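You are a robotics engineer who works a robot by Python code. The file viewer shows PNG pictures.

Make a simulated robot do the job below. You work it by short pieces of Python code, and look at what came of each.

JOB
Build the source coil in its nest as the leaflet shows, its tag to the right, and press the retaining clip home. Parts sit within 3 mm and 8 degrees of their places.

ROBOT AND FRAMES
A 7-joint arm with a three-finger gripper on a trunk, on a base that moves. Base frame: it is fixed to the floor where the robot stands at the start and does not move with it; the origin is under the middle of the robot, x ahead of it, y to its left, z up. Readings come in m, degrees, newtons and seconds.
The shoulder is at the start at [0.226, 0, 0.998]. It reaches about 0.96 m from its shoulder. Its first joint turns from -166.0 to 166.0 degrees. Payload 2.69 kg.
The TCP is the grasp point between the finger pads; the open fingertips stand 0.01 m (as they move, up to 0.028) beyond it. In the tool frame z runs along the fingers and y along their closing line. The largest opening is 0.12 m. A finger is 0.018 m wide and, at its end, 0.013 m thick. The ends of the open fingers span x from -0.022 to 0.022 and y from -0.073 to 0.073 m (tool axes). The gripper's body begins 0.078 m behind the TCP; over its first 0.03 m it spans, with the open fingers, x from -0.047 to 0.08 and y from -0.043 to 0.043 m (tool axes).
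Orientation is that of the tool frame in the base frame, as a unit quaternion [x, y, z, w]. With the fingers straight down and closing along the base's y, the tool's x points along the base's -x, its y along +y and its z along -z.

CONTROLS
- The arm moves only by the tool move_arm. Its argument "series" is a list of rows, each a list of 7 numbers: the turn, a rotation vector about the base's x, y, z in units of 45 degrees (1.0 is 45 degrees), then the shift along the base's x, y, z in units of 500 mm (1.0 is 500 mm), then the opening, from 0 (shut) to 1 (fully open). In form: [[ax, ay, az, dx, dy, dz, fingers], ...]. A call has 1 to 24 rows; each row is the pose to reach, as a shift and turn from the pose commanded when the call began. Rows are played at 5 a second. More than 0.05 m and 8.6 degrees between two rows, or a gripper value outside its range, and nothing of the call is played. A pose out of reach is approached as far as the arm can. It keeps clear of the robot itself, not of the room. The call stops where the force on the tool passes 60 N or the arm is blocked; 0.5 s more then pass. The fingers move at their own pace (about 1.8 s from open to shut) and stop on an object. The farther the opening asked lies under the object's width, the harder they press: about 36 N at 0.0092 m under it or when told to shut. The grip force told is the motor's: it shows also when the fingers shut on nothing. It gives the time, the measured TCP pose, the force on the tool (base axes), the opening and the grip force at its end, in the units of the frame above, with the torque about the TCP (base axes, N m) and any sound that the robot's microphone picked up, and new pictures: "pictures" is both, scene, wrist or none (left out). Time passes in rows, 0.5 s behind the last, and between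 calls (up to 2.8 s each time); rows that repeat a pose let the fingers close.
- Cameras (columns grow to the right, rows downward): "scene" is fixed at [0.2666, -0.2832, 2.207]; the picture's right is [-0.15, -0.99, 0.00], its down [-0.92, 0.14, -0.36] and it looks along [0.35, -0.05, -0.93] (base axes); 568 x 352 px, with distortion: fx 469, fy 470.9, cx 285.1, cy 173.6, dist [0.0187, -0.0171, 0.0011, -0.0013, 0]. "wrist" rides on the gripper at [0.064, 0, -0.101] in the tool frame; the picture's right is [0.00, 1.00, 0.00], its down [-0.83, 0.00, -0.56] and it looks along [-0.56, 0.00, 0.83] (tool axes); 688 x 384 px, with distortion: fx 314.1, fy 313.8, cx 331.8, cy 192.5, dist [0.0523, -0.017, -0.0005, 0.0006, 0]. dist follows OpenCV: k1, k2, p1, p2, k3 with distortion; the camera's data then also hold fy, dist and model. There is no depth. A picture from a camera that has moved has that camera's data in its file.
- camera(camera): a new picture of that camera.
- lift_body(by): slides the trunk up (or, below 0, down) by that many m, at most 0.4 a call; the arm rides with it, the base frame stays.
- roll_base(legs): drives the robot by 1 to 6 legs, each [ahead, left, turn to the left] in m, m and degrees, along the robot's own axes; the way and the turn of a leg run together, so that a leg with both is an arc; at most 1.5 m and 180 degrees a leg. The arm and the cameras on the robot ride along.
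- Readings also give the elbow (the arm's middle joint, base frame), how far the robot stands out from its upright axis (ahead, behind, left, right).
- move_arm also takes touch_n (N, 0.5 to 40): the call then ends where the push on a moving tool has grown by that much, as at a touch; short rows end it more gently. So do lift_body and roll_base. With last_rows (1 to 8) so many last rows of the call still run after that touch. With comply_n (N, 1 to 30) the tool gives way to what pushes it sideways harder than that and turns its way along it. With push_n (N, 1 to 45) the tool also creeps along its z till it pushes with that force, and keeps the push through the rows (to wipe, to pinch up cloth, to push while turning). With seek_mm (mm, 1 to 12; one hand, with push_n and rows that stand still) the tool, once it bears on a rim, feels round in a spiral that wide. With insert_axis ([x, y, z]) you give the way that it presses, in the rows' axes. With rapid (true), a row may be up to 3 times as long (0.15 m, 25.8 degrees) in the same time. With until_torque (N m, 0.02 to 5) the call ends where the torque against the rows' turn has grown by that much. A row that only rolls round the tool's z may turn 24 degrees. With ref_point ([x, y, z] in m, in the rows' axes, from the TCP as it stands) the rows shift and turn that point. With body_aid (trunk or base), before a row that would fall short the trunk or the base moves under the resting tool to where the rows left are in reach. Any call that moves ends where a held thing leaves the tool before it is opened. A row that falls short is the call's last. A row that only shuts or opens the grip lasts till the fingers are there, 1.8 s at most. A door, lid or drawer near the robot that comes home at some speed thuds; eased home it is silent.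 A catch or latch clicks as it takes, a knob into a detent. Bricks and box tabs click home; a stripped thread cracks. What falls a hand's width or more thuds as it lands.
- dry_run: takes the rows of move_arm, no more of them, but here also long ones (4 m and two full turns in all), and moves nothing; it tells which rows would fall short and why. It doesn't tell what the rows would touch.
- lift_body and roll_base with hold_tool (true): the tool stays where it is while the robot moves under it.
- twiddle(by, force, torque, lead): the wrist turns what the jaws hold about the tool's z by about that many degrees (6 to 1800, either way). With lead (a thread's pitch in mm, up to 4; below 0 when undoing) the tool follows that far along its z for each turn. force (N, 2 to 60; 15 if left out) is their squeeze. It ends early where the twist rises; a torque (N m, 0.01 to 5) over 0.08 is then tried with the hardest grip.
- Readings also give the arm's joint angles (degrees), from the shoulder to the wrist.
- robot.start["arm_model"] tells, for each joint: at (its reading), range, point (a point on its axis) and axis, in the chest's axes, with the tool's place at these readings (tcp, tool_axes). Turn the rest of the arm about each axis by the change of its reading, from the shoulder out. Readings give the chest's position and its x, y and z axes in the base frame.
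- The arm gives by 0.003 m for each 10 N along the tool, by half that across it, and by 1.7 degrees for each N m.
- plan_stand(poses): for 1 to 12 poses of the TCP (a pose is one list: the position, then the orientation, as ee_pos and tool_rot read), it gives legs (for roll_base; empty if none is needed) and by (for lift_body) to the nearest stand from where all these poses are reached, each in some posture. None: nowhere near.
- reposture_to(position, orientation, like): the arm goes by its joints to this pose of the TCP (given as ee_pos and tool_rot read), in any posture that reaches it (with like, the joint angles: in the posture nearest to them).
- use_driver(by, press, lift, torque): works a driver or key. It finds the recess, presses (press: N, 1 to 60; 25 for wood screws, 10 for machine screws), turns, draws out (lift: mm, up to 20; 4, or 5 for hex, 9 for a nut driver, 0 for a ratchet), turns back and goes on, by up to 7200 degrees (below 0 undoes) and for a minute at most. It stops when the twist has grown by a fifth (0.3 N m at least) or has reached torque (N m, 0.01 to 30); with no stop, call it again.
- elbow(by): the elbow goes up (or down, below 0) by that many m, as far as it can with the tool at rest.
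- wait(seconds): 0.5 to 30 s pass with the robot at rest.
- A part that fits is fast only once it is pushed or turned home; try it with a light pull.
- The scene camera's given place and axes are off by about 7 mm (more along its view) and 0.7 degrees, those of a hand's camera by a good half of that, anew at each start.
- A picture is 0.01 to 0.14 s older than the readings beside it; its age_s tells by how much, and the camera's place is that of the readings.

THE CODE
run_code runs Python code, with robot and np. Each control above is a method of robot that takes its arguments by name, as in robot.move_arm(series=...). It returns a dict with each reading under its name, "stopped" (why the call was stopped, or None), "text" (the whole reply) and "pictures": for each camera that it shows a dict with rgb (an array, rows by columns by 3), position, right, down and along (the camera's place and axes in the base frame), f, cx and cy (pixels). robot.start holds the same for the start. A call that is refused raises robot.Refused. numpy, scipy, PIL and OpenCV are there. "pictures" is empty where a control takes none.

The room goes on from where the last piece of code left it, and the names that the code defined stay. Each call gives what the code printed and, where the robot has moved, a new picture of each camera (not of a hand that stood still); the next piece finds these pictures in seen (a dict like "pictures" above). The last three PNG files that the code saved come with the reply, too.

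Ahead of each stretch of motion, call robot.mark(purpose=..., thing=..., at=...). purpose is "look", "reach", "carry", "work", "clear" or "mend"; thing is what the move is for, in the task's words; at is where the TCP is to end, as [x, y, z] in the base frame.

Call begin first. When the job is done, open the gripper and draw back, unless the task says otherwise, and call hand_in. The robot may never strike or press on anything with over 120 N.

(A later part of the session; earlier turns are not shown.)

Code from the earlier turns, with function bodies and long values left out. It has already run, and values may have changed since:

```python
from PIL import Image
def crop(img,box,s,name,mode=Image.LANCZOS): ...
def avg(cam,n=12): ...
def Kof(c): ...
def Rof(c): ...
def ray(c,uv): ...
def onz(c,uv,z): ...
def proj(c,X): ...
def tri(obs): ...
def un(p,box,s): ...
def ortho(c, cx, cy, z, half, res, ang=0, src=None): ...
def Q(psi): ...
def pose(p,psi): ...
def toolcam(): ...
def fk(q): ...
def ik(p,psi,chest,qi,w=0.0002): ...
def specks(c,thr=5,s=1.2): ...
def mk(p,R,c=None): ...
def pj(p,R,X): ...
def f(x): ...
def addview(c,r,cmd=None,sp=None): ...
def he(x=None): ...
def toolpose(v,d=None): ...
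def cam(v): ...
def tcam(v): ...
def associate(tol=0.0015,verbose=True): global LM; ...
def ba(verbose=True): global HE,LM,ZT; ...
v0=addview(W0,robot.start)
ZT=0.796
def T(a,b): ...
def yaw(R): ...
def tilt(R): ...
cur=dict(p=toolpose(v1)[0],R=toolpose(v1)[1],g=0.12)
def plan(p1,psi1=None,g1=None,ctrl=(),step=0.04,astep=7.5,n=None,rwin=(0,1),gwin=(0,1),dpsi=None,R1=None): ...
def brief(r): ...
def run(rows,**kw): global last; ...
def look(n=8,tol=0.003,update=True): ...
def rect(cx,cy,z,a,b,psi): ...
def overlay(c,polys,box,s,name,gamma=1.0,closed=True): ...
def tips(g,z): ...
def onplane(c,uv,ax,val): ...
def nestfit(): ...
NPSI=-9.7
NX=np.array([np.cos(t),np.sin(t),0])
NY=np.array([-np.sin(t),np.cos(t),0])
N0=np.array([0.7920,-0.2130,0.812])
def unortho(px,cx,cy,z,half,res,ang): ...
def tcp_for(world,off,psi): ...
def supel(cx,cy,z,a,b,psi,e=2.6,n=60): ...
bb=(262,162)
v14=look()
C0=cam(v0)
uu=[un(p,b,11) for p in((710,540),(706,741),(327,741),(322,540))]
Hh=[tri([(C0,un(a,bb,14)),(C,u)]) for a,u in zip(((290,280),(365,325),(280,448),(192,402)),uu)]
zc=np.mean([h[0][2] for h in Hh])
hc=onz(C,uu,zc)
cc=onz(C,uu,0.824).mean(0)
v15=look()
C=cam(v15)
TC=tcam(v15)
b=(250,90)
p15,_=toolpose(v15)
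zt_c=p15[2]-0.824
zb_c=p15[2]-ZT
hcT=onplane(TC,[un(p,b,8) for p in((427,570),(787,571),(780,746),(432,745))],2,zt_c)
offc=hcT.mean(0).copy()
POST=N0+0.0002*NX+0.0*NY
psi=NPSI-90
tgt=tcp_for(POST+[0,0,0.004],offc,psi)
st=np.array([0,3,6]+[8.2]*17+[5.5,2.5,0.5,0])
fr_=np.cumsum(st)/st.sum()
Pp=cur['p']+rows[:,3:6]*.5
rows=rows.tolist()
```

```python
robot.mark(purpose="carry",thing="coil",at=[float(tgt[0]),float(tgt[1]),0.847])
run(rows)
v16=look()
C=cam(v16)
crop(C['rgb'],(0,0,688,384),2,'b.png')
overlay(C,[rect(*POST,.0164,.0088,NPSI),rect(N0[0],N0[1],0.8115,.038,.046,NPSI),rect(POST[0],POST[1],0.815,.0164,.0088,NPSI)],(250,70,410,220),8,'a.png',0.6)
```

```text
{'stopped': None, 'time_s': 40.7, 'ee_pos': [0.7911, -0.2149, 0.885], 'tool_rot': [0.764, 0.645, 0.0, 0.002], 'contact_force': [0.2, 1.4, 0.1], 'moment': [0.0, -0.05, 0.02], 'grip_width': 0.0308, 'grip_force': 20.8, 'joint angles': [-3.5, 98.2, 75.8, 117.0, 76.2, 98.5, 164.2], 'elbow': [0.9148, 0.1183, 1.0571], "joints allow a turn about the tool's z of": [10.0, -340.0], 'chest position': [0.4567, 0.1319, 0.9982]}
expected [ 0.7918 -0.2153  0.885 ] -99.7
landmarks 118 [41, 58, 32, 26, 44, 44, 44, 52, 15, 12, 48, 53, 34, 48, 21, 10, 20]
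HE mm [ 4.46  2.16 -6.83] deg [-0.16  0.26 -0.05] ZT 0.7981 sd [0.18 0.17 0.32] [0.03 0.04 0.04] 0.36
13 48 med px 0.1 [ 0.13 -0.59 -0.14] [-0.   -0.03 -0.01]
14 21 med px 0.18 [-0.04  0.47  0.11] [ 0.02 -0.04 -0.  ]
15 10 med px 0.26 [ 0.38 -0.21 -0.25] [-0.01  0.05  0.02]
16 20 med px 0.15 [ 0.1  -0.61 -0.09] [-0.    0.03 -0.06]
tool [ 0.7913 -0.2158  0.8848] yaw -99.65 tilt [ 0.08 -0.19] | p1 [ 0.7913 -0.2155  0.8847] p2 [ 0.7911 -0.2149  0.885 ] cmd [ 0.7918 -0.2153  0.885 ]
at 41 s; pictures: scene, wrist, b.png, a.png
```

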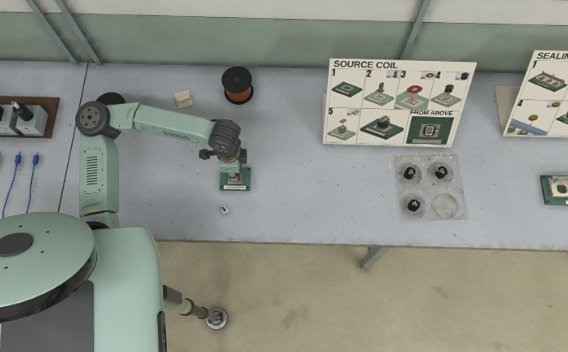

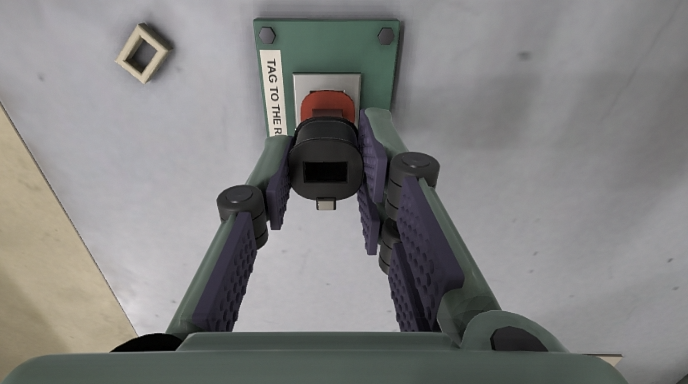

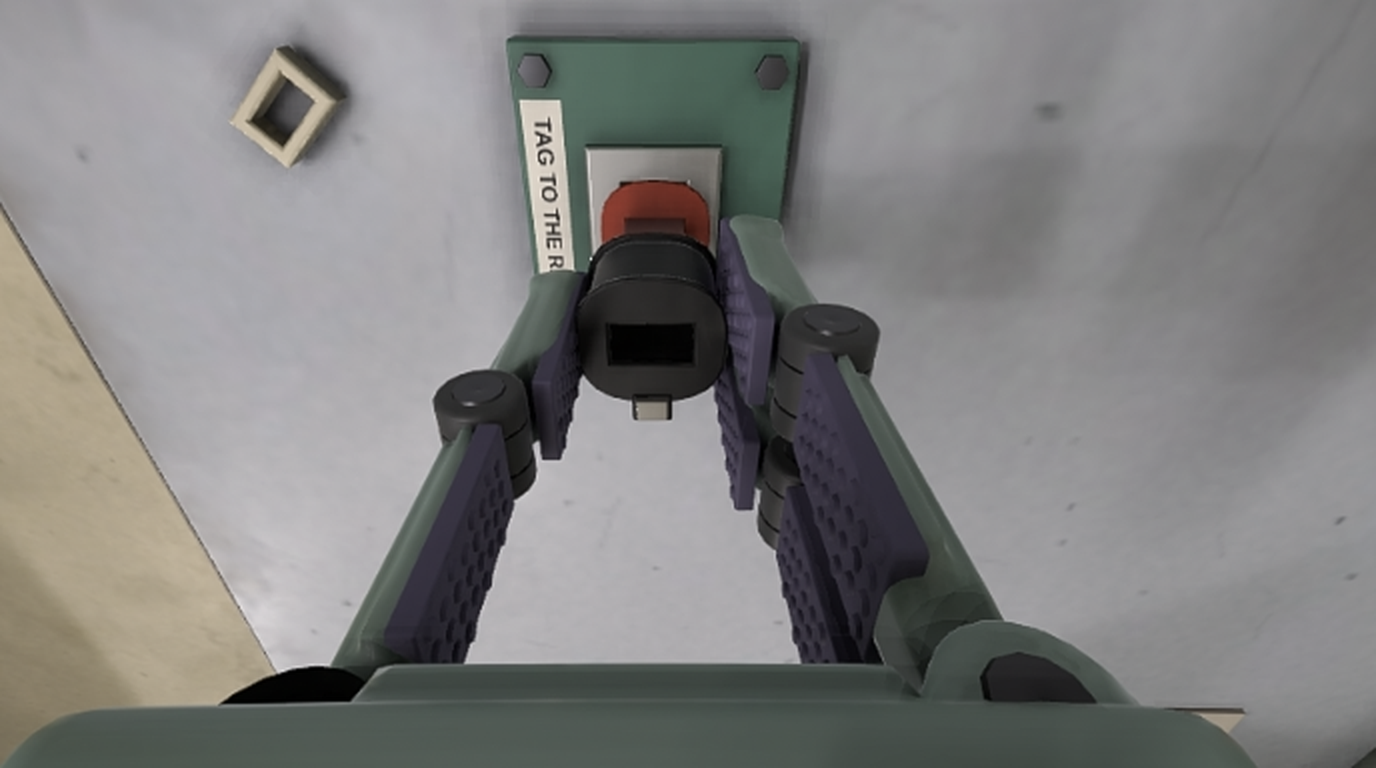

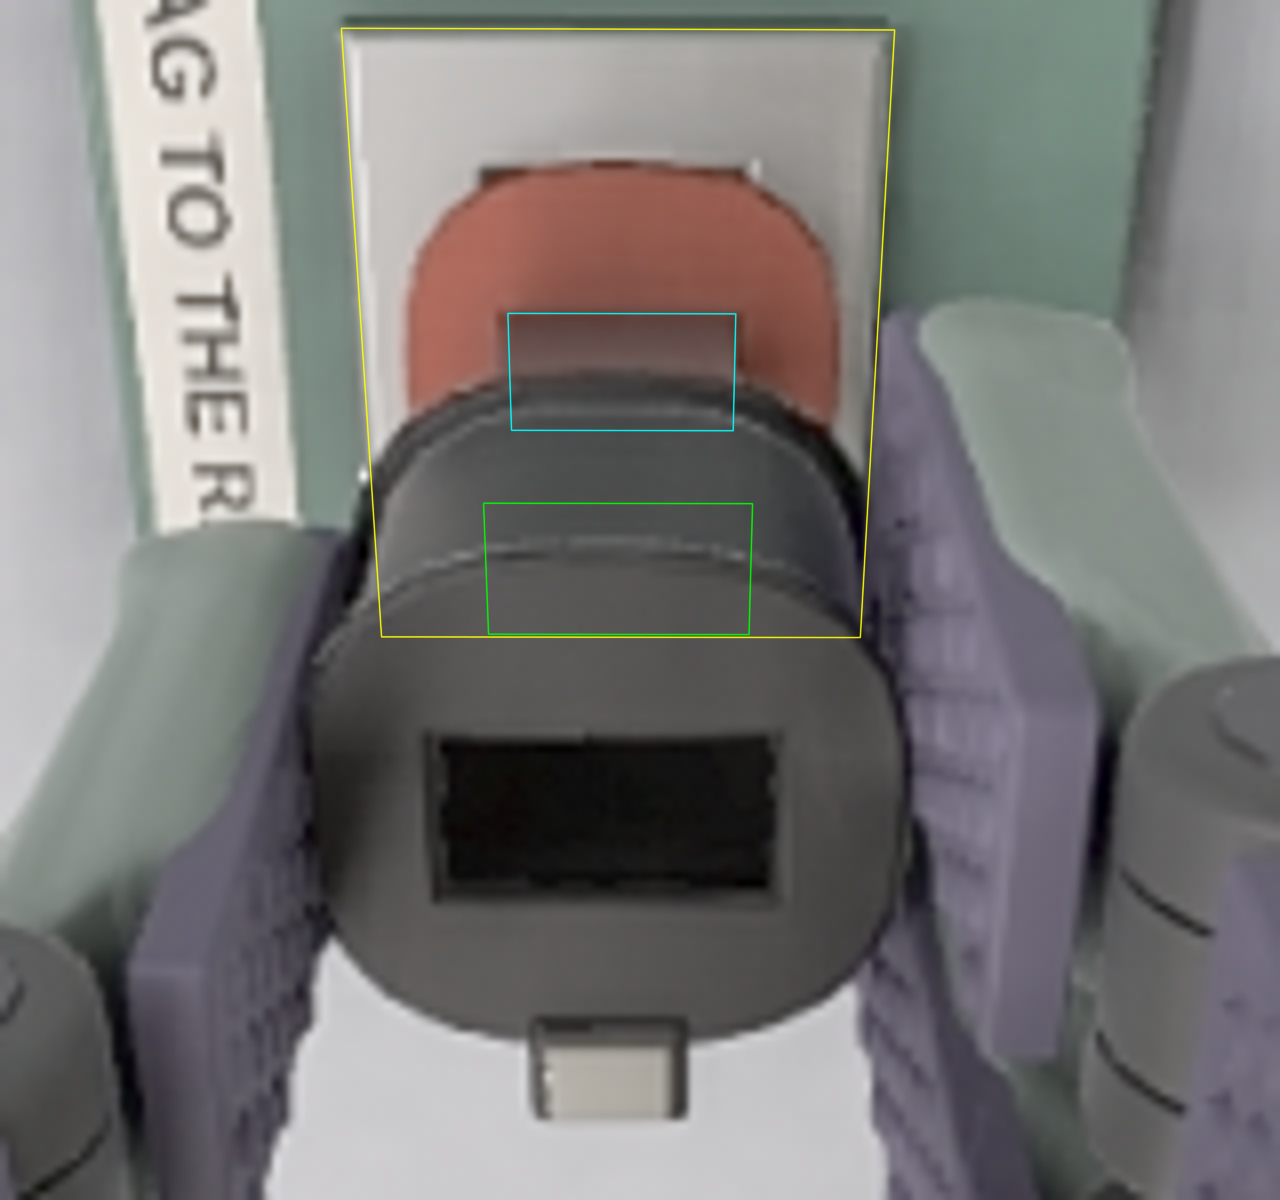

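```python
d=POST-(cur['p']+cur['R']@offc); print(d)
g=0.024/0.12
rows=[[0,0,0,d[0]*0.6/.5,d[1]*0.7/.5,dz/.5,g] for dz in(-0.0015,-0.003,-0.0045,-0.006,-0.008,-0.011)]
r=run([list(map(float,x)) for x in rows],touch_n=4)
v17=look()
C=cam(v17); print(POST-(cur['p']+cur['R']@offc))
overlay(C,[rect(*POST,.0164,.0088,NPSI),rect(N0[0],N0[1],0.8115,.038,.046,NPSI),rect(POST[0],POST[1],0.815,.0164,.0088,NPSI)],(250,70,410,220),8,'a.png',0.6)
```

```text
[ 0.0005  0.0006 -0.0037]
{'stopped': None, 'time_s': 42.3, 'ee_pos': [0.7917, -0.2158, 0.8727], 'tool_rot': [0.764, 0.645, -0.001, 0.001], 'contact_force': [-0.2, -0.2, 0.6], 'moment': [0.0, -0.03, -0.05], 'grip_width': 0.0308, 'grip_force': 21.4, 'joint angles': [-3.7, 97.4, 77.2, 117.6, 77.5, 97.7, 164.2], 'elbow': [0.9136, 0.1241, 1.05], "joints allow a turn about the tool's z of": [10.0, -340.0], 'chest position': [0.4567, 0.1319, 0.9982]}
expected [ 0.7916 -0.2154  0.8738] -99.65
landmarks 134 [41, 59, 33, 26, 44, 44, 44, 52, 15, 12, 48, 53, 34, 48, 21, 10, 34, 34]
HE mm [ 4.43  2.2  -6.8 ] deg [-0.15  0.26 -0.03] ZT 0.7981 sd [0.17 0.16 0.31] [0.03 0.04 0.04] 0.35
14 21 med px 0.18 [-0.02  0.52  0.13] [ 0.03 -0.04  0.  ]
15 10 med px 0.25 [ 0.4  -0.16 -0.22] [-0.01  0.04  0.02]
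16 34 med px 0.14 [ 0.04 -0.54 -0.05] [ 0.    0.04 -0.05]
17 34 med px 0.21 [ 0.38 -0.34 -0.37] [-0.   -0.07 -0.06]
tool [ 0.792  -0.2156  0.8724] yaw -99.63 tilt [ 0.04 -0.1 ] | p1 [ 0.7916 -0.2147  0.8729] p2 [ 0.7917 -0.2158  0.8727] cmd [ 0.7916 -0.2154  0.8738]
[-0.0002  0.0004  0.0086]
at 42 s; pictures: scene, wrist, a.png
```

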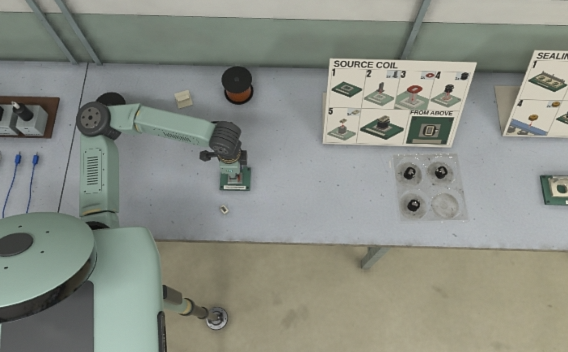

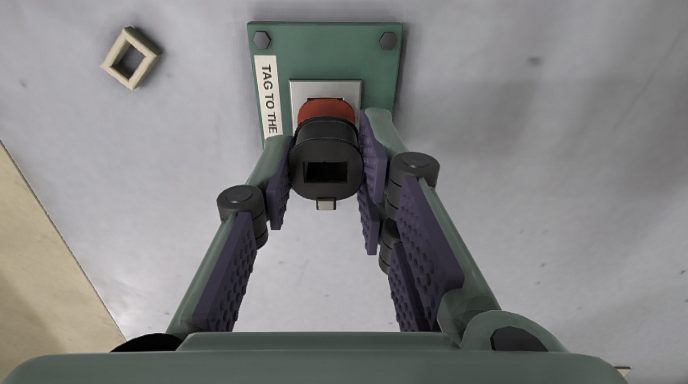

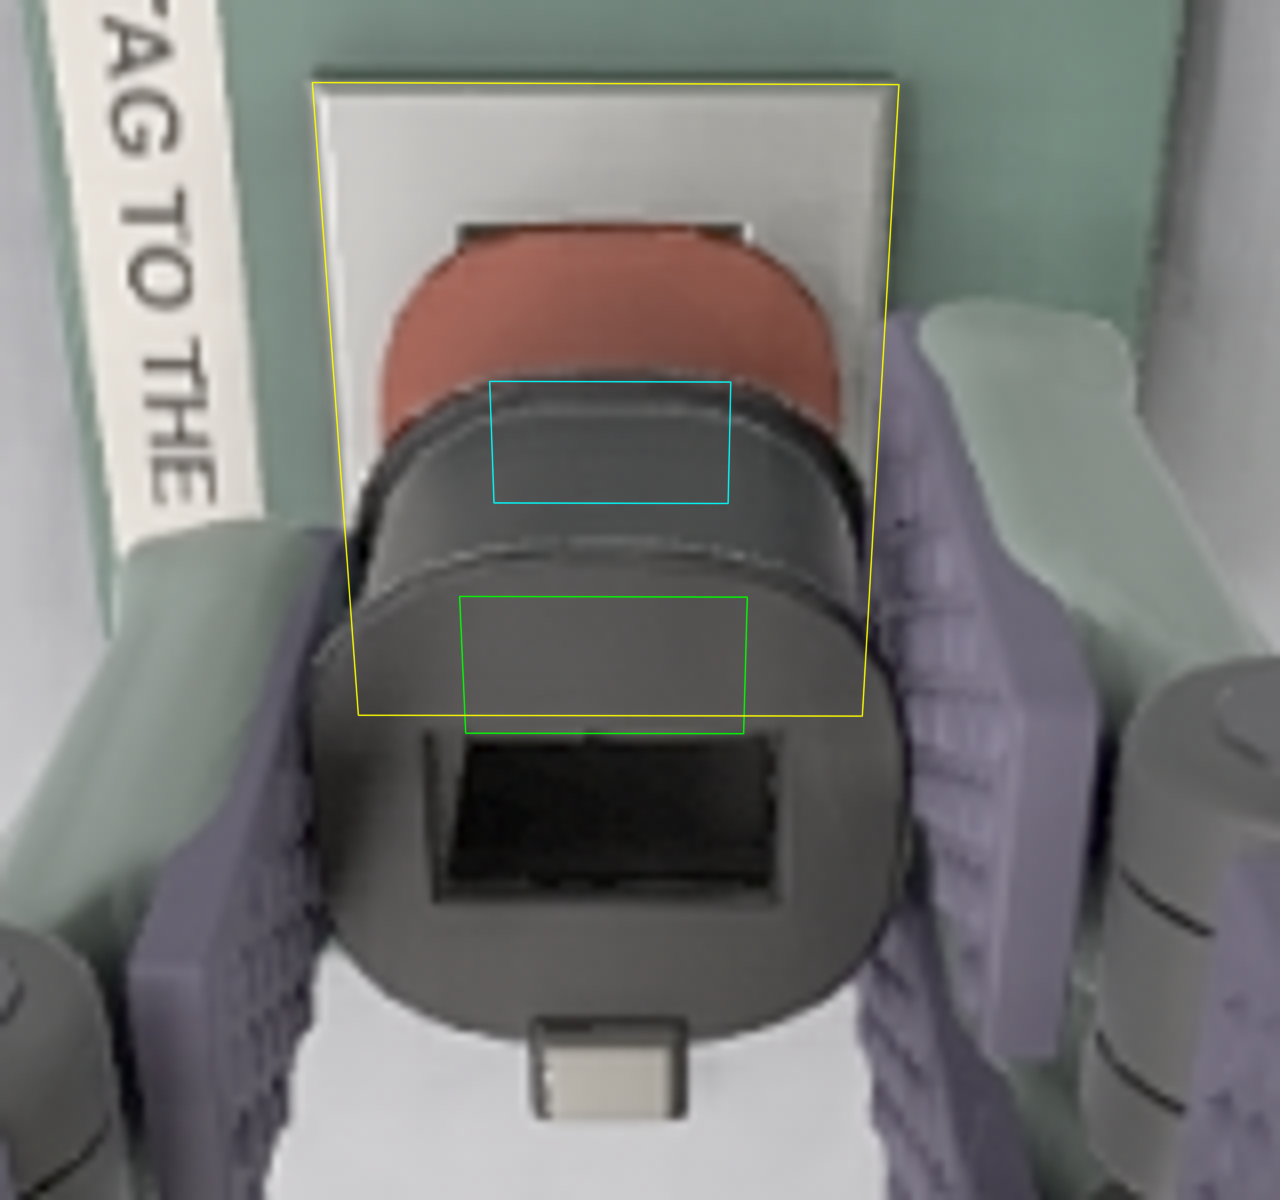

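```python
rows=[[0,0,0,-0.0003/.5,0.0003/.5,dz/.5,g] for dz in(-0.004,-0.009,-0.014,-0.019,-0.0225,-0.025,-0.027)]
r=run([list(map(float,x)) for x in rows],touch_n=6)
v18=look()
C=cam(v18); print(cur['p']+cur['R']@offc)
overlay(C,[rect(*POST,.0164,.0088,NPSI),rect(N0[0],N0[1],0.8115,.038,.046,NPSI)],(250,70,410,220),8,'a.png',0.6)
```

```text
{'stopped': None, 'time_s': 44.1, 'ee_pos': [0.7911, -0.2168, 0.8469], 'tool_rot': [0.764, 0.645, 0.0, 0.002], 'contact_force': [0.3, -0.4, 1.2], 'moment': [0.01, 0.01, 0.0], 'grip_width': 0.0308, 'grip_force': 20.9, 'joint angles': [-3.9, 95.6, 80.0, 118.8, 80.4, 95.8, 163.9], 'elbow': [0.9191, 0.1188, 1.0411], "joints allow a turn about the tool's z of": [10.0, -340.0], 'chest position': [0.4566, 0.132, 0.9982]}
expected [ 0.7917 -0.2153  0.8454] -99.63
landmarks 135 [41, 59, 33, 26, 44, 44, 44, 52, 15, 12, 48, 53, 34, 48, 21, 10, 34, 34, 30]
HE mm [ 4.49  2.18 -6.87] deg [-0.15  0.25 -0.04] ZT 0.7982 sd [0.16 0.15 0.31] [0.03 0.03 0.04] 0.35
15 10 med px 0.25 [ 0.31 -0.16 -0.19] [-0.02  0.04  0.03]
16 34 med px 0.14 [-0.02 -0.65  0.03] [ 0.    0.04 -0.04]
17 34 med px 0.15 [ 0.33 -0.5  -0.3 ] [ 0.   -0.07 -0.04]
18 30 med px 0.21 [ 0.16  0.71 -0.33] [ 0.01  0.   -0.03]
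tool [ 0.7914 -0.2159  0.8467] yaw -99.59 tilt [ 0.08 -0.19] | p1 [ 0.7914 -0.2164  0.8472] p2 [ 0.7911 -0.2168  0.8469] cmd [ 0.7917 -0.2153  0.8454]
[ 0.7918 -0.2137  0.8145]
at 44 s; pictures: scene, wrist, a.png
```

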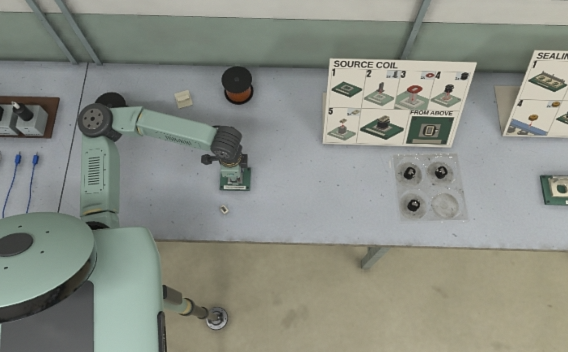

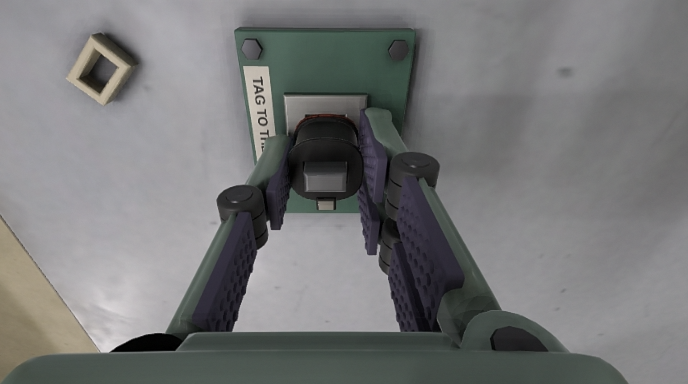

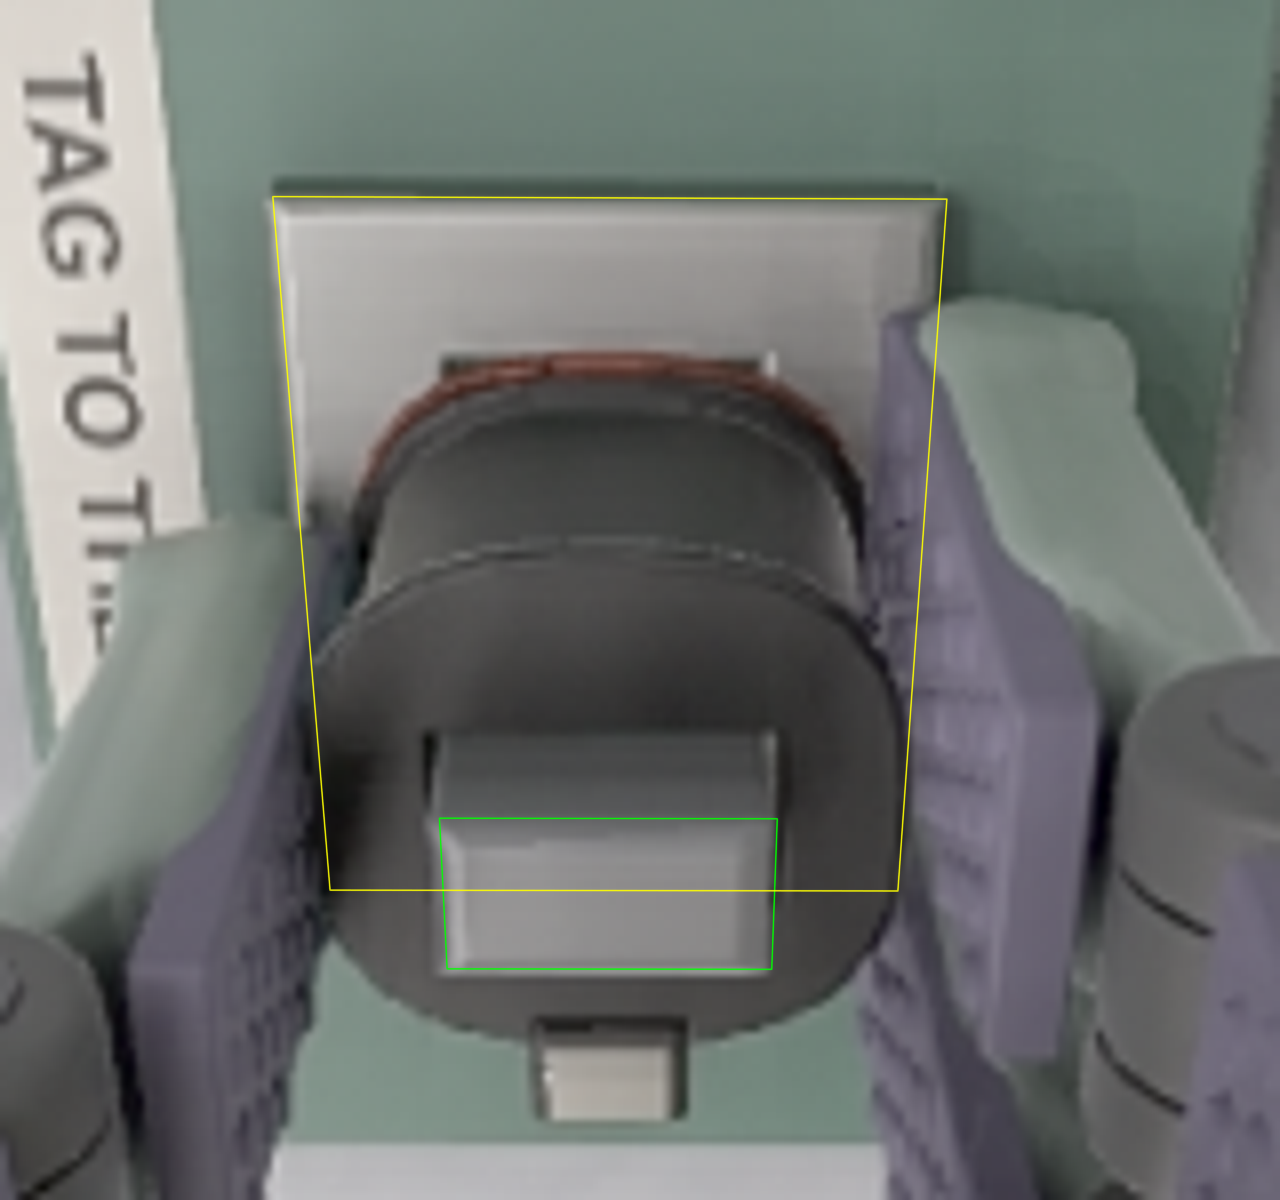

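```python
def ccrop(v,X,h,s):
    C=cam(v); u=proj(C,X)[0]; box=(int(u[0]-h),int(u[1]-h),int(u[0]-h)+2*h,int(u[1]-h)+2*h)
    im=Image.fromarray(C['rgb']).crop(box).resize((2*h*s,2*h*s),Image.BICUBIC); return box,im
X=[0.697,-0.166,0.803]
bxA,ia=ccrop(v14,X,25,20); bxB,ib=ccrop(v15,X,25,20); bxC,ic=ccrop(v18,X,42,12)
ia.save('a.png');ib.save('b.png');ic.save('c.png');print(bxA,bxB,bxC)
```

```text
(308, 209, 358, 259) (308, 245, 358, 295) (57, 27, 141, 111)
at 44 s; pictures: a.png, b.png, c.png
```

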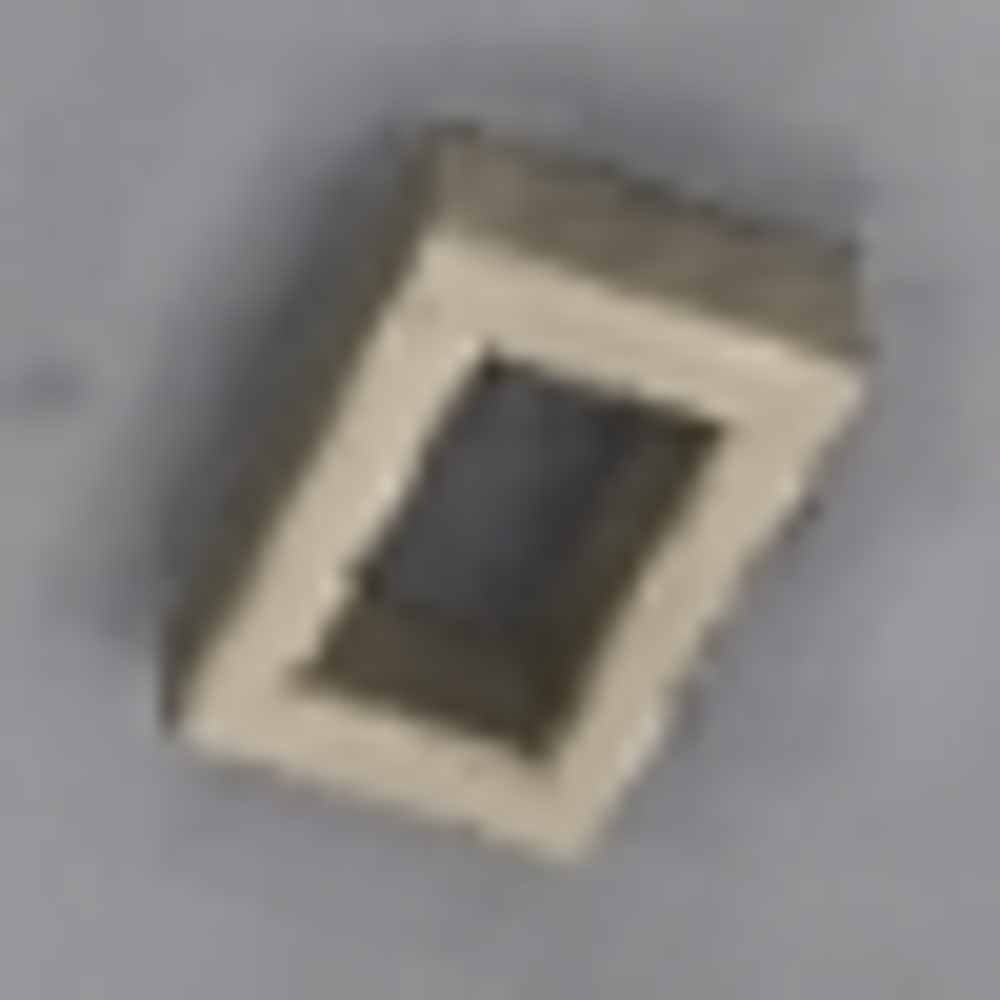

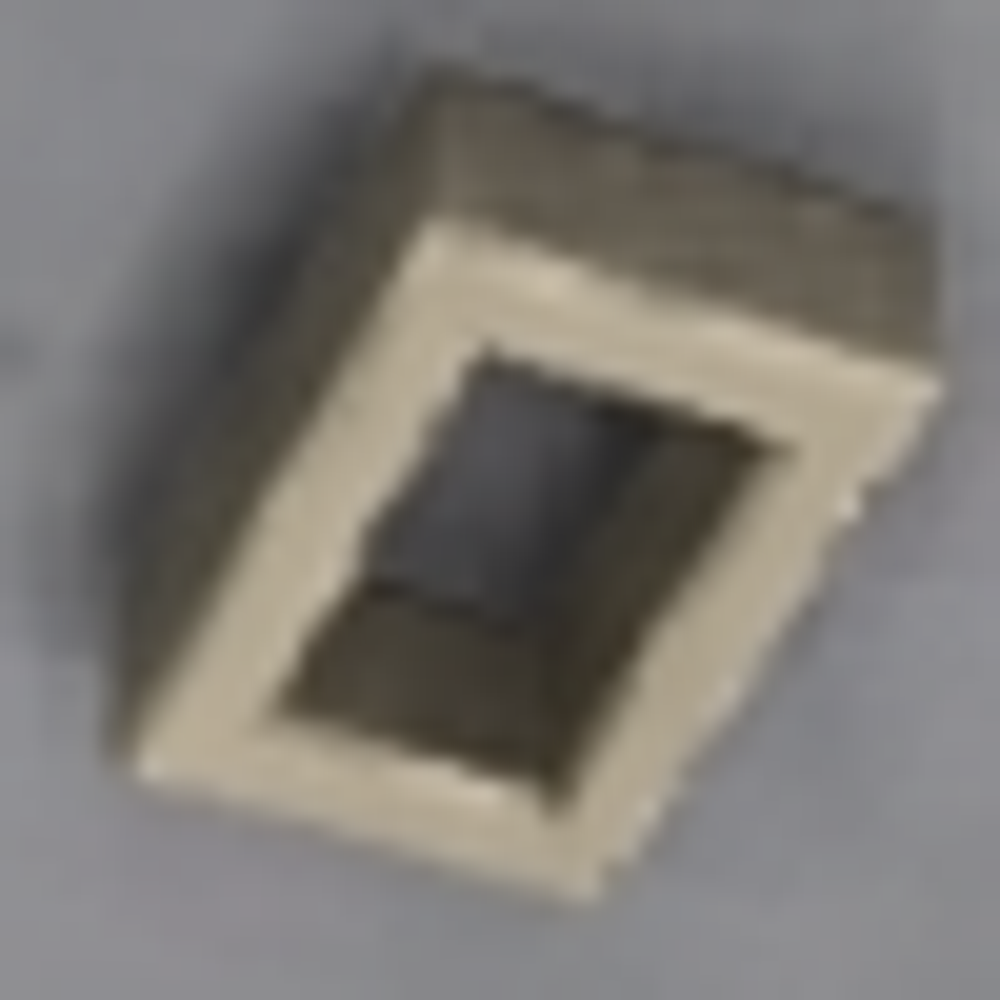

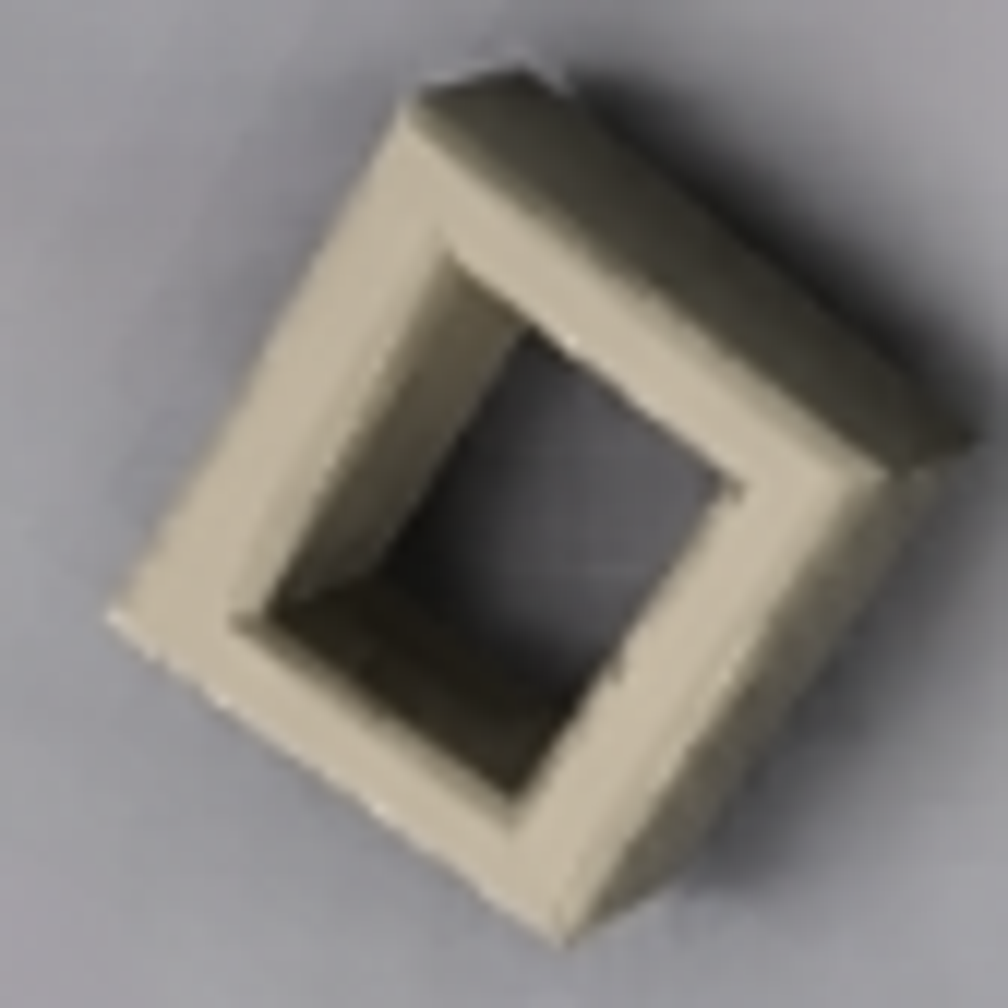

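```python
CA,CB,CC=cam(v14),cam(v15),cam(v18)
K_=[tri([(CA,un(a,bxA,20)),(CB,un(b,bxB,20)),(CC,un(c,bxC,12))]) for a,b,c in(((430,232),(430,215),(565,950)),((870,375),(948,385),(103,615)),((585,868),(592,905),(408,102)),((170,738),(120,775),(892,472)))]
for h in K_: print(*h)
Kc=np.array([h[0] for h in K_]); print(Kc.mean(0),np.linalg.norm(Kc-np.roll(Kc,1,0),axis=1)); e=(Kc[2]-Kc[1]+Kc[3]-Kc[0]); print(np.degrees(np.arctan2(e[1],e[0])))
Kh=[tri([(CA,un(a,bxA,20)),(CB,un(b,bxB,20)),(CC,un(c,bxC,12))])[0] for a,b,c in(((485,340),(482,340),(510,835)),((742,425),(800,445),(225,625)),((548,780),(560,815),(442,235)),((280,682),(255,720),(750,487)))]
Kh=np.array(Kh);print(Kh,Kh.mean(0),np.linalg.norm(Kh-np.roll(Kh,1,0),axis=1))
robot.mark(purpose="clear",thing="coil",at=[0.7914,-0.2159,0.895])
rows=[[0,0,0,0,0,0.0005/.5,0.037/.12],[0,0,0,0,0,0.002/.5,0.044/.12],[0,0,0,0,0,0.012/.5,0.046/.12],[0,0,0,0,0,0.032/.5,0.046/.12],[0,0,0,0,0,0.049/.5,0.046/.12]]
run(rows)
v19=look()
C=cam(v19)
overlay(C,[rect(*POST,.0164,.0088,NPSI),supel(POST[0],POST[1],0.8405,.0314,.029,NPSI),rect(N0[0],N0[1],0.8115,.038,.046,NPSI)],(280,70,375,180),11,'a.png',0.6)
```

```text
[ 0.6909 -0.1807  0.8054] [array([-0.06, -0.21]), array([-0.45, -0.  ]), array([-0.85, -0.43])]
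[ 0.6815 -0.1666  0.8054] [array([-0.14,  0.05]), array([-0.32, -0.32]), array([-0.94, -0.39])]
[ 0.7029 -0.1524  0.8058] [array([-0.53, -0.23]), array([ 0.08, -0.03]), array([-1.14, -0.65])]
[ 0.7124 -0.1659  0.8055] [array([-0.37, -0.03]), array([-0.55, -0.43]), array([-1.74, -0.97])]
[ 0.6969 -0.1664  0.8055] [0.0261 0.017  0.0256 0.0165]
34.12371922189508
[[ 0.6919 -0.1761  0.8061]
 [ 0.6863 -0.1675  0.8061]
 [ 0.7016 -0.1566  0.8057]
 [ 0.7073 -0.1658  0.8056]] [ 0.6968 -0.1665  0.8059] [0.0185 0.0103 0.0188 0.0109]
{'stopped': None, 'time_s': 45.7, 'ee_pos': [0.7913, -0.2148, 0.8956], 'tool_rot': [0.764, 0.645, 0.0, 0.002], 'contact_force': [-0.4, 0.7, -0.8], 'moment': [-0.03, -0.02, -0.02], 'grip_width': 0.0459, 'grip_force': 0.0, 'joint angles': [-3.5, 99.0, 74.8, 116.5, 75.1, 99.1, 164.3], 'elbow': [0.9117, 0.1198, 1.0639], "joints allow a turn about the tool's z of": [10.0, -340.0], 'chest position': [0.4566, 0.1319, 0.9982]}
expected [ 0.7914 -0.2159  0.8957] -99.59
landmarks 142 [42, 59, 33, 26, 44, 44, 43, 52, 15, 12, 48, 53, 34, 48, 21, 10, 40, 34, 30, 40]
HE mm [ 4.47  2.2  -6.85] deg [-0.15  0.26 -0.03] ZT 0.7982 sd [0.16 0.15 0.31] [0.03 0.03 0.04] 0.35
16 40 med px 0.12 [-0.04 -0.7  -0.06] [ 0.01  0.06 -0.05]
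17 34 med px 0.17 [ 0.32 -0.5  -0.34] [ 0.01 -0.06 -0.04]
18 30 med px 0.22 [ 0.14  0.69 -0.35] [ 0.02  0.01 -0.03]
19 40 med px 0.16 [ 0.15 -0.09 -0.07] [-0.02 -0.03 -0.03]
tool [ 0.7911 -0.2153  0.8951] yaw -99.6 tilt [ 0.1  -0.23] | p1 [ 0.7906 -0.2155  0.8948] p2 [ 0.7913 -0.2148  0.8956] cmd [ 0.7914 -0.2159  0.8957]
at 46 s; pictures: scene, wrist, a.png
```

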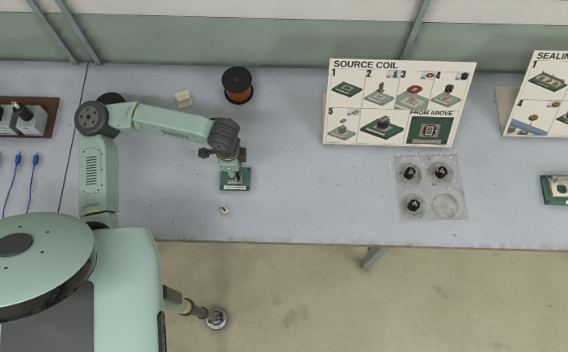

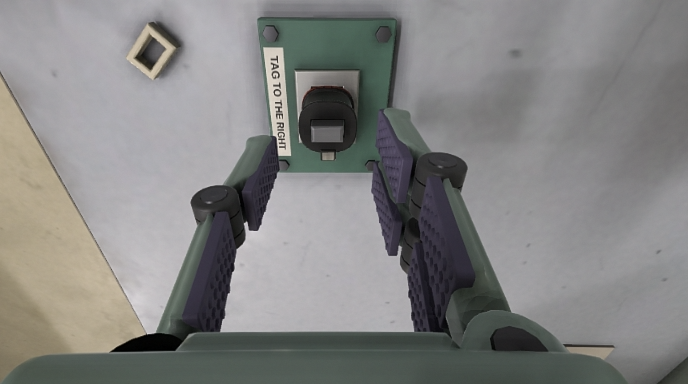

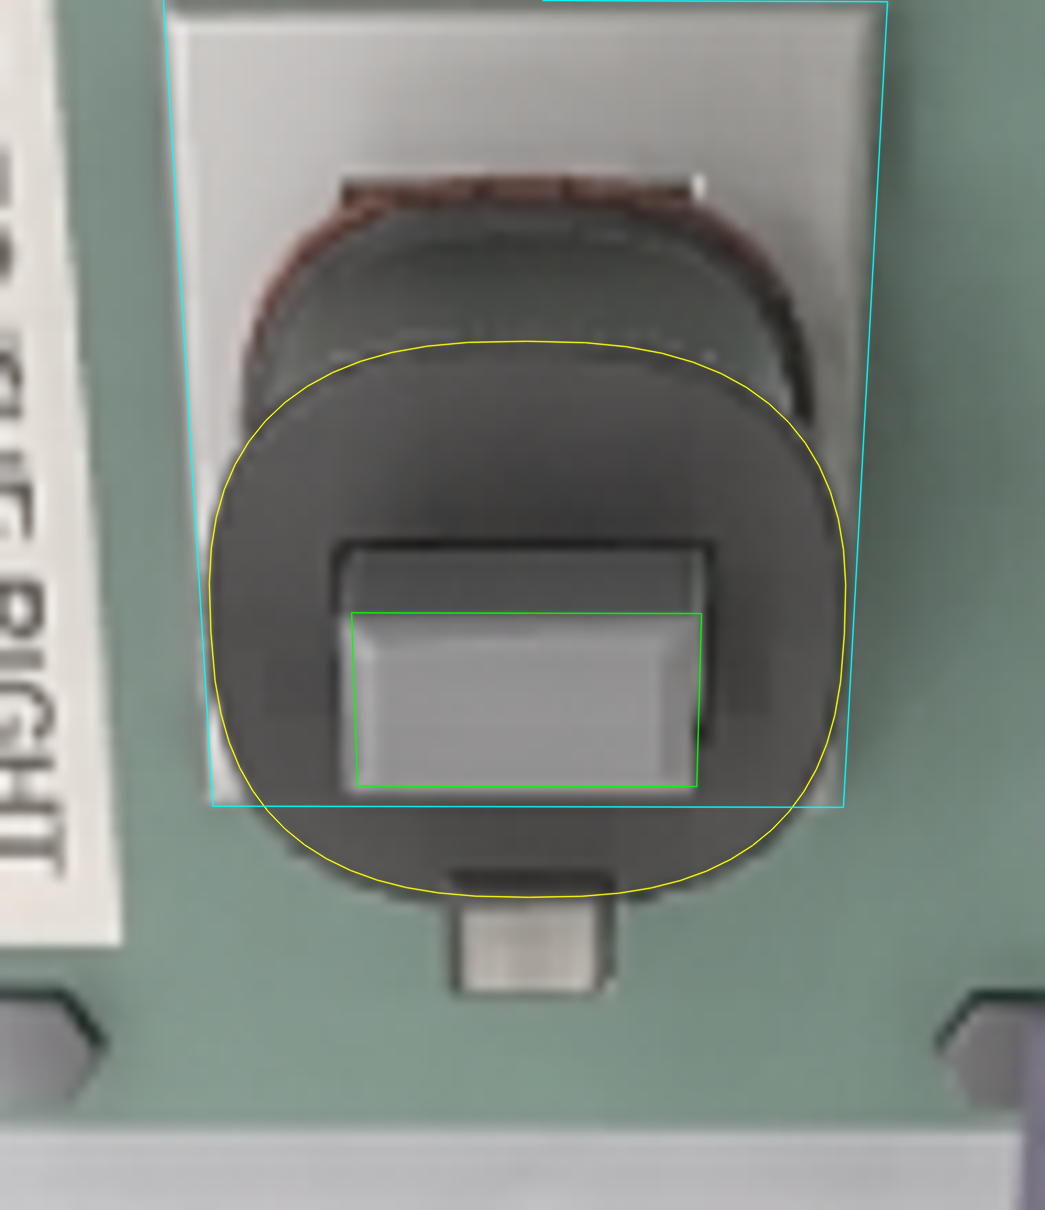

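```python
robot.mark(purpose="reach",thing="retaining clip",at=[0.6969,-0.1664,0.8285])
tgt=np.array([0.6969,-0.1664,0.845])
rows=plan(tgt,-55.9,0.042,ctrl=[cur['p']+[-0.06,0.03,0.012],tgt+[0,0,0.06],tgt+[0,0,0.03]],rwin=(0.0,0.85),step=0.03,astep=8.3)
Pp=cur['p']+np.array(rows)[:,3:6]*.5; print(np.c_[np.linalg.norm(Pp[:,:2]-POST[:2],axis=1),Pp[:,2]-0.028].T)
run(rows)
v20=look()
C=cam(v20)
overlay(C,[rect(0.6969,-0.1664,0.8055,.0258,.0168,34.1),rect(0.6969,-0.1664,ZT,.0258,.0168,34.1),rect(0.6969,-0.1664,0.806,.0186,.0106,34.1)],(285,100,370,175),14,'a.png',0.9)
```

```text
[[0.0117 0.0286 0.0494 0.0722 0.0931 0.1038 0.106  0.1061]
 [0.869  0.8714 0.8731 0.8718 0.8633 0.8457 0.8286 0.817 ]]
{'stopped': None, 'time_s': 47.9, 'ee_pos': [0.6972, -0.1667, 0.8446], 'tool_rot': [0.468, 0.883, 0.0, -0.002], 'contact_force': [-1.3, 0.2, -0.8], 'moment': [-0.04, -0.04, 0.01], 'grip_width': 0.0415, 'grip_force': 0.1, 'joint angles': [-5.0, 103.5, 80.0, 135.0, 73.4, 87.5, 105.0], 'elbow': [0.9072, 0.1253, 1.0872], "joints allow a turn about the tool's z of": [70.0, -280.0], 'chest position': [0.4567, 0.1319, 0.9982]}
expected [ 0.6969 -0.1664  0.845 ] -55.9
landmarks 147 [42, 62, 33, 26, 44, 44, 43, 52, 15, 12, 48, 53, 34, 48, 21, 11, 40, 35, 30, 40, 31]
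HE mm [ 4.51  2.19 -6.89] deg [-0.15  0.26 -0.03] ZT 0.7982 sd [0.15 0.15 0.31] [0.03 0.03 0.04] 0.34
17 35 med px 0.17 [ 0.29 -0.55 -0.28] [ 0.02 -0.05 -0.04]
18 30 med px 0.23 [ 0.11  0.64 -0.32] [ 0.02  0.02 -0.04]
19 40 med px 0.17 [ 0.14 -0.14 -0.  ] [-0.01 -0.02 -0.03]
20 31 med px 0.16 [0.22 0.61 0.06] [ 0.05 -0.05 -0.01]
tool [ 0.6971 -0.1664  0.8457] yaw -55.71 tilt [-0.04  0.11] | p1 [ 0.6965 -0.1673  0.8467] p2 [ 0.6972 -0.1667  0.8446] cmd [ 0.6969 -0.1664  0.845 ]
at 48 s; pictures: scene, wrist, a.png
```

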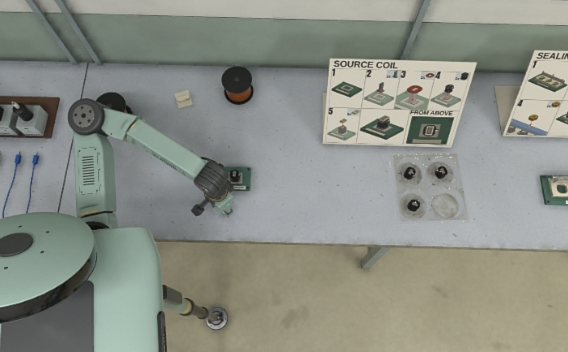

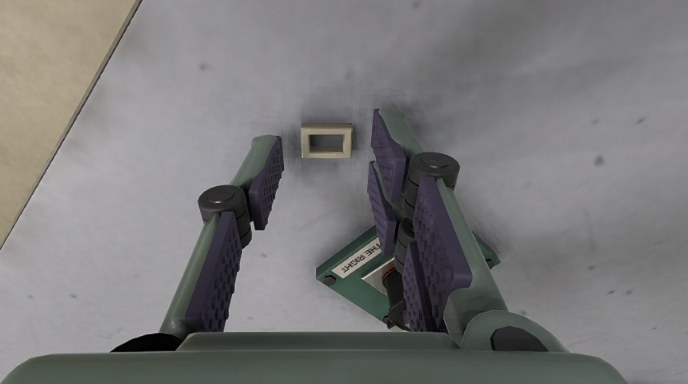

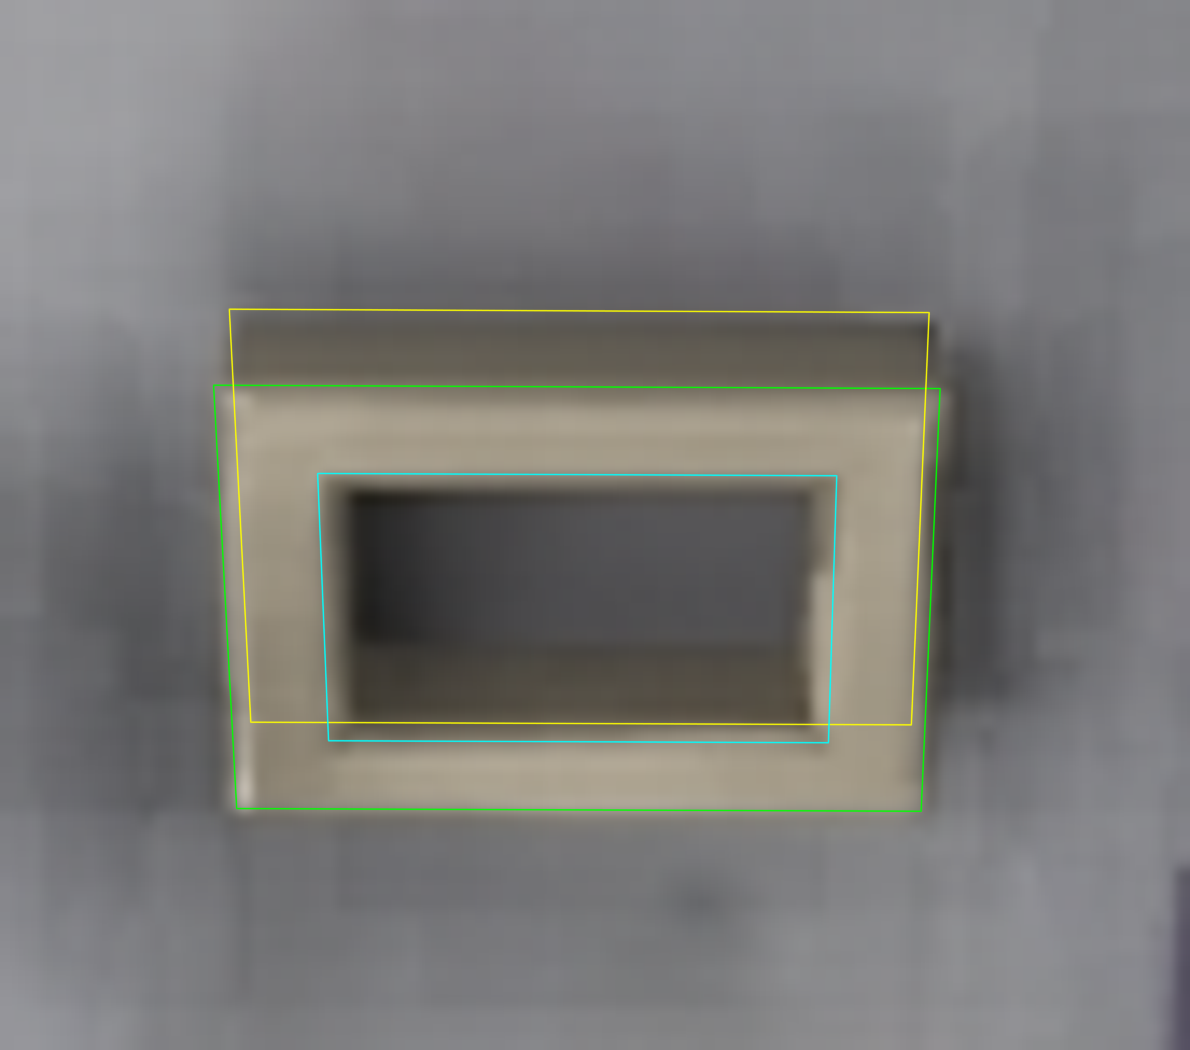

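```python
tgt=np.array([0.6971,-0.1665,0.8287])
rows=plan(tgt,-55.9,0.034,n=4)
r=run(rows,touch_n=3)
if not r['stopped']:
    run([[0,0,0,0,0,0,0.012/.12]]*2)
v21=look()
C=cam(v21)
overlay(C,[rect(0.6971,-0.1665,0.8055,.0258,.0168,34.1),rect(0.6971,-0.1665,ZT,.0258,.0168,34.1),rect(0.6971,-0.1665,0.806,.0186,.0106,34.1)],(270,100,390,200),10,'a.png',0.9)
```

```text
{'stopped': None, 'time_s': 49.7, 'ee_pos': [0.6963, -0.1644, 0.829], 'tool_rot': [0.471, 0.882, 0.002, -0.001], 'contact_force': [-0.4, 0.0, -0.4], 'moment': [0.02, -0.01, 0.02], 'grip_width': 0.0343, 'grip_force': 0.6, 'joint angles': [-5.0, 102.4, 82.6, 135.9, 75.9, 86.2, 104.9], 'elbow': [0.91, 0.1299, 1.0788], "joints allow a turn about the tool's z of": [70.0, -280.0], 'chest position': [0.4567, 0.1319, 0.9982]}
expected [ 0.6971 -0.1665  0.8287] -55.9
{'stopped': None, 'time_s': 50.7, 'ee_pos': [0.6963, -0.1644, 0.829], 'tool_rot': [0.471, 0.882, 0.002, -0.001], 'contact_force': [-0.2, 0.3, -0.1], 'mean force': [-0.28, 0.02, -0.05], 'moment': [-0.03, 0.01, -0.01], 'grip_width': 0.0261, 'grip_force': 35.8, 'joint angles': [-5.0, 102.4, 82.6, 135.9, 75.9, 86.2, 104.9], 'elbow': [0.91, 0.1299, 1.0788], "joints allow a turn about the tool's z of": [70.0, -280.0], 'chest position': [0.4567, 0.1319, 0.9982]}
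expected [ 0.6971 -0.1665  0.8287] -55.9
landmarks 148 [42, 62, 33, 26, 44, 44, 43, 52, 15, 12, 47, 53, 34, 48, 21, 11, 40, 35, 30, 40, 32, 24]
HE mm [ 4.5   2.19 -6.89] deg [-0.15  0.26 -0.04] ZT 0.7983 sd [0.15 0.14 0.31] [0.03 0.03 0.04] 0.34
18 30 med px 0.24 [ 0.13  0.66 -0.27] [ 0.02  0.01 -0.04]
19 40 med px 0.17 [ 0.16 -0.11  0.05] [-0.02 -0.02 -0.03]
20 32 med px 0.17 [0.22 0.6  0.13] [ 0.05 -0.05 -0.02]
21 24 med px 0.2 [-0.16 -0.07 -0.61] [-0.02  0.06  0.05]
tool [ 0.6973 -0.1645  0.8284] yaw -56.02 tilt [-0.05  0.2 ] | p1 [ 0.6987 -0.1644  0.829 ] p2 [ 0.6963 -0.1644  0.829 ] cmd [ 0.6971 -0.1665  0.8287]
at 51 s; pictures: scene, wrist, a.png
```

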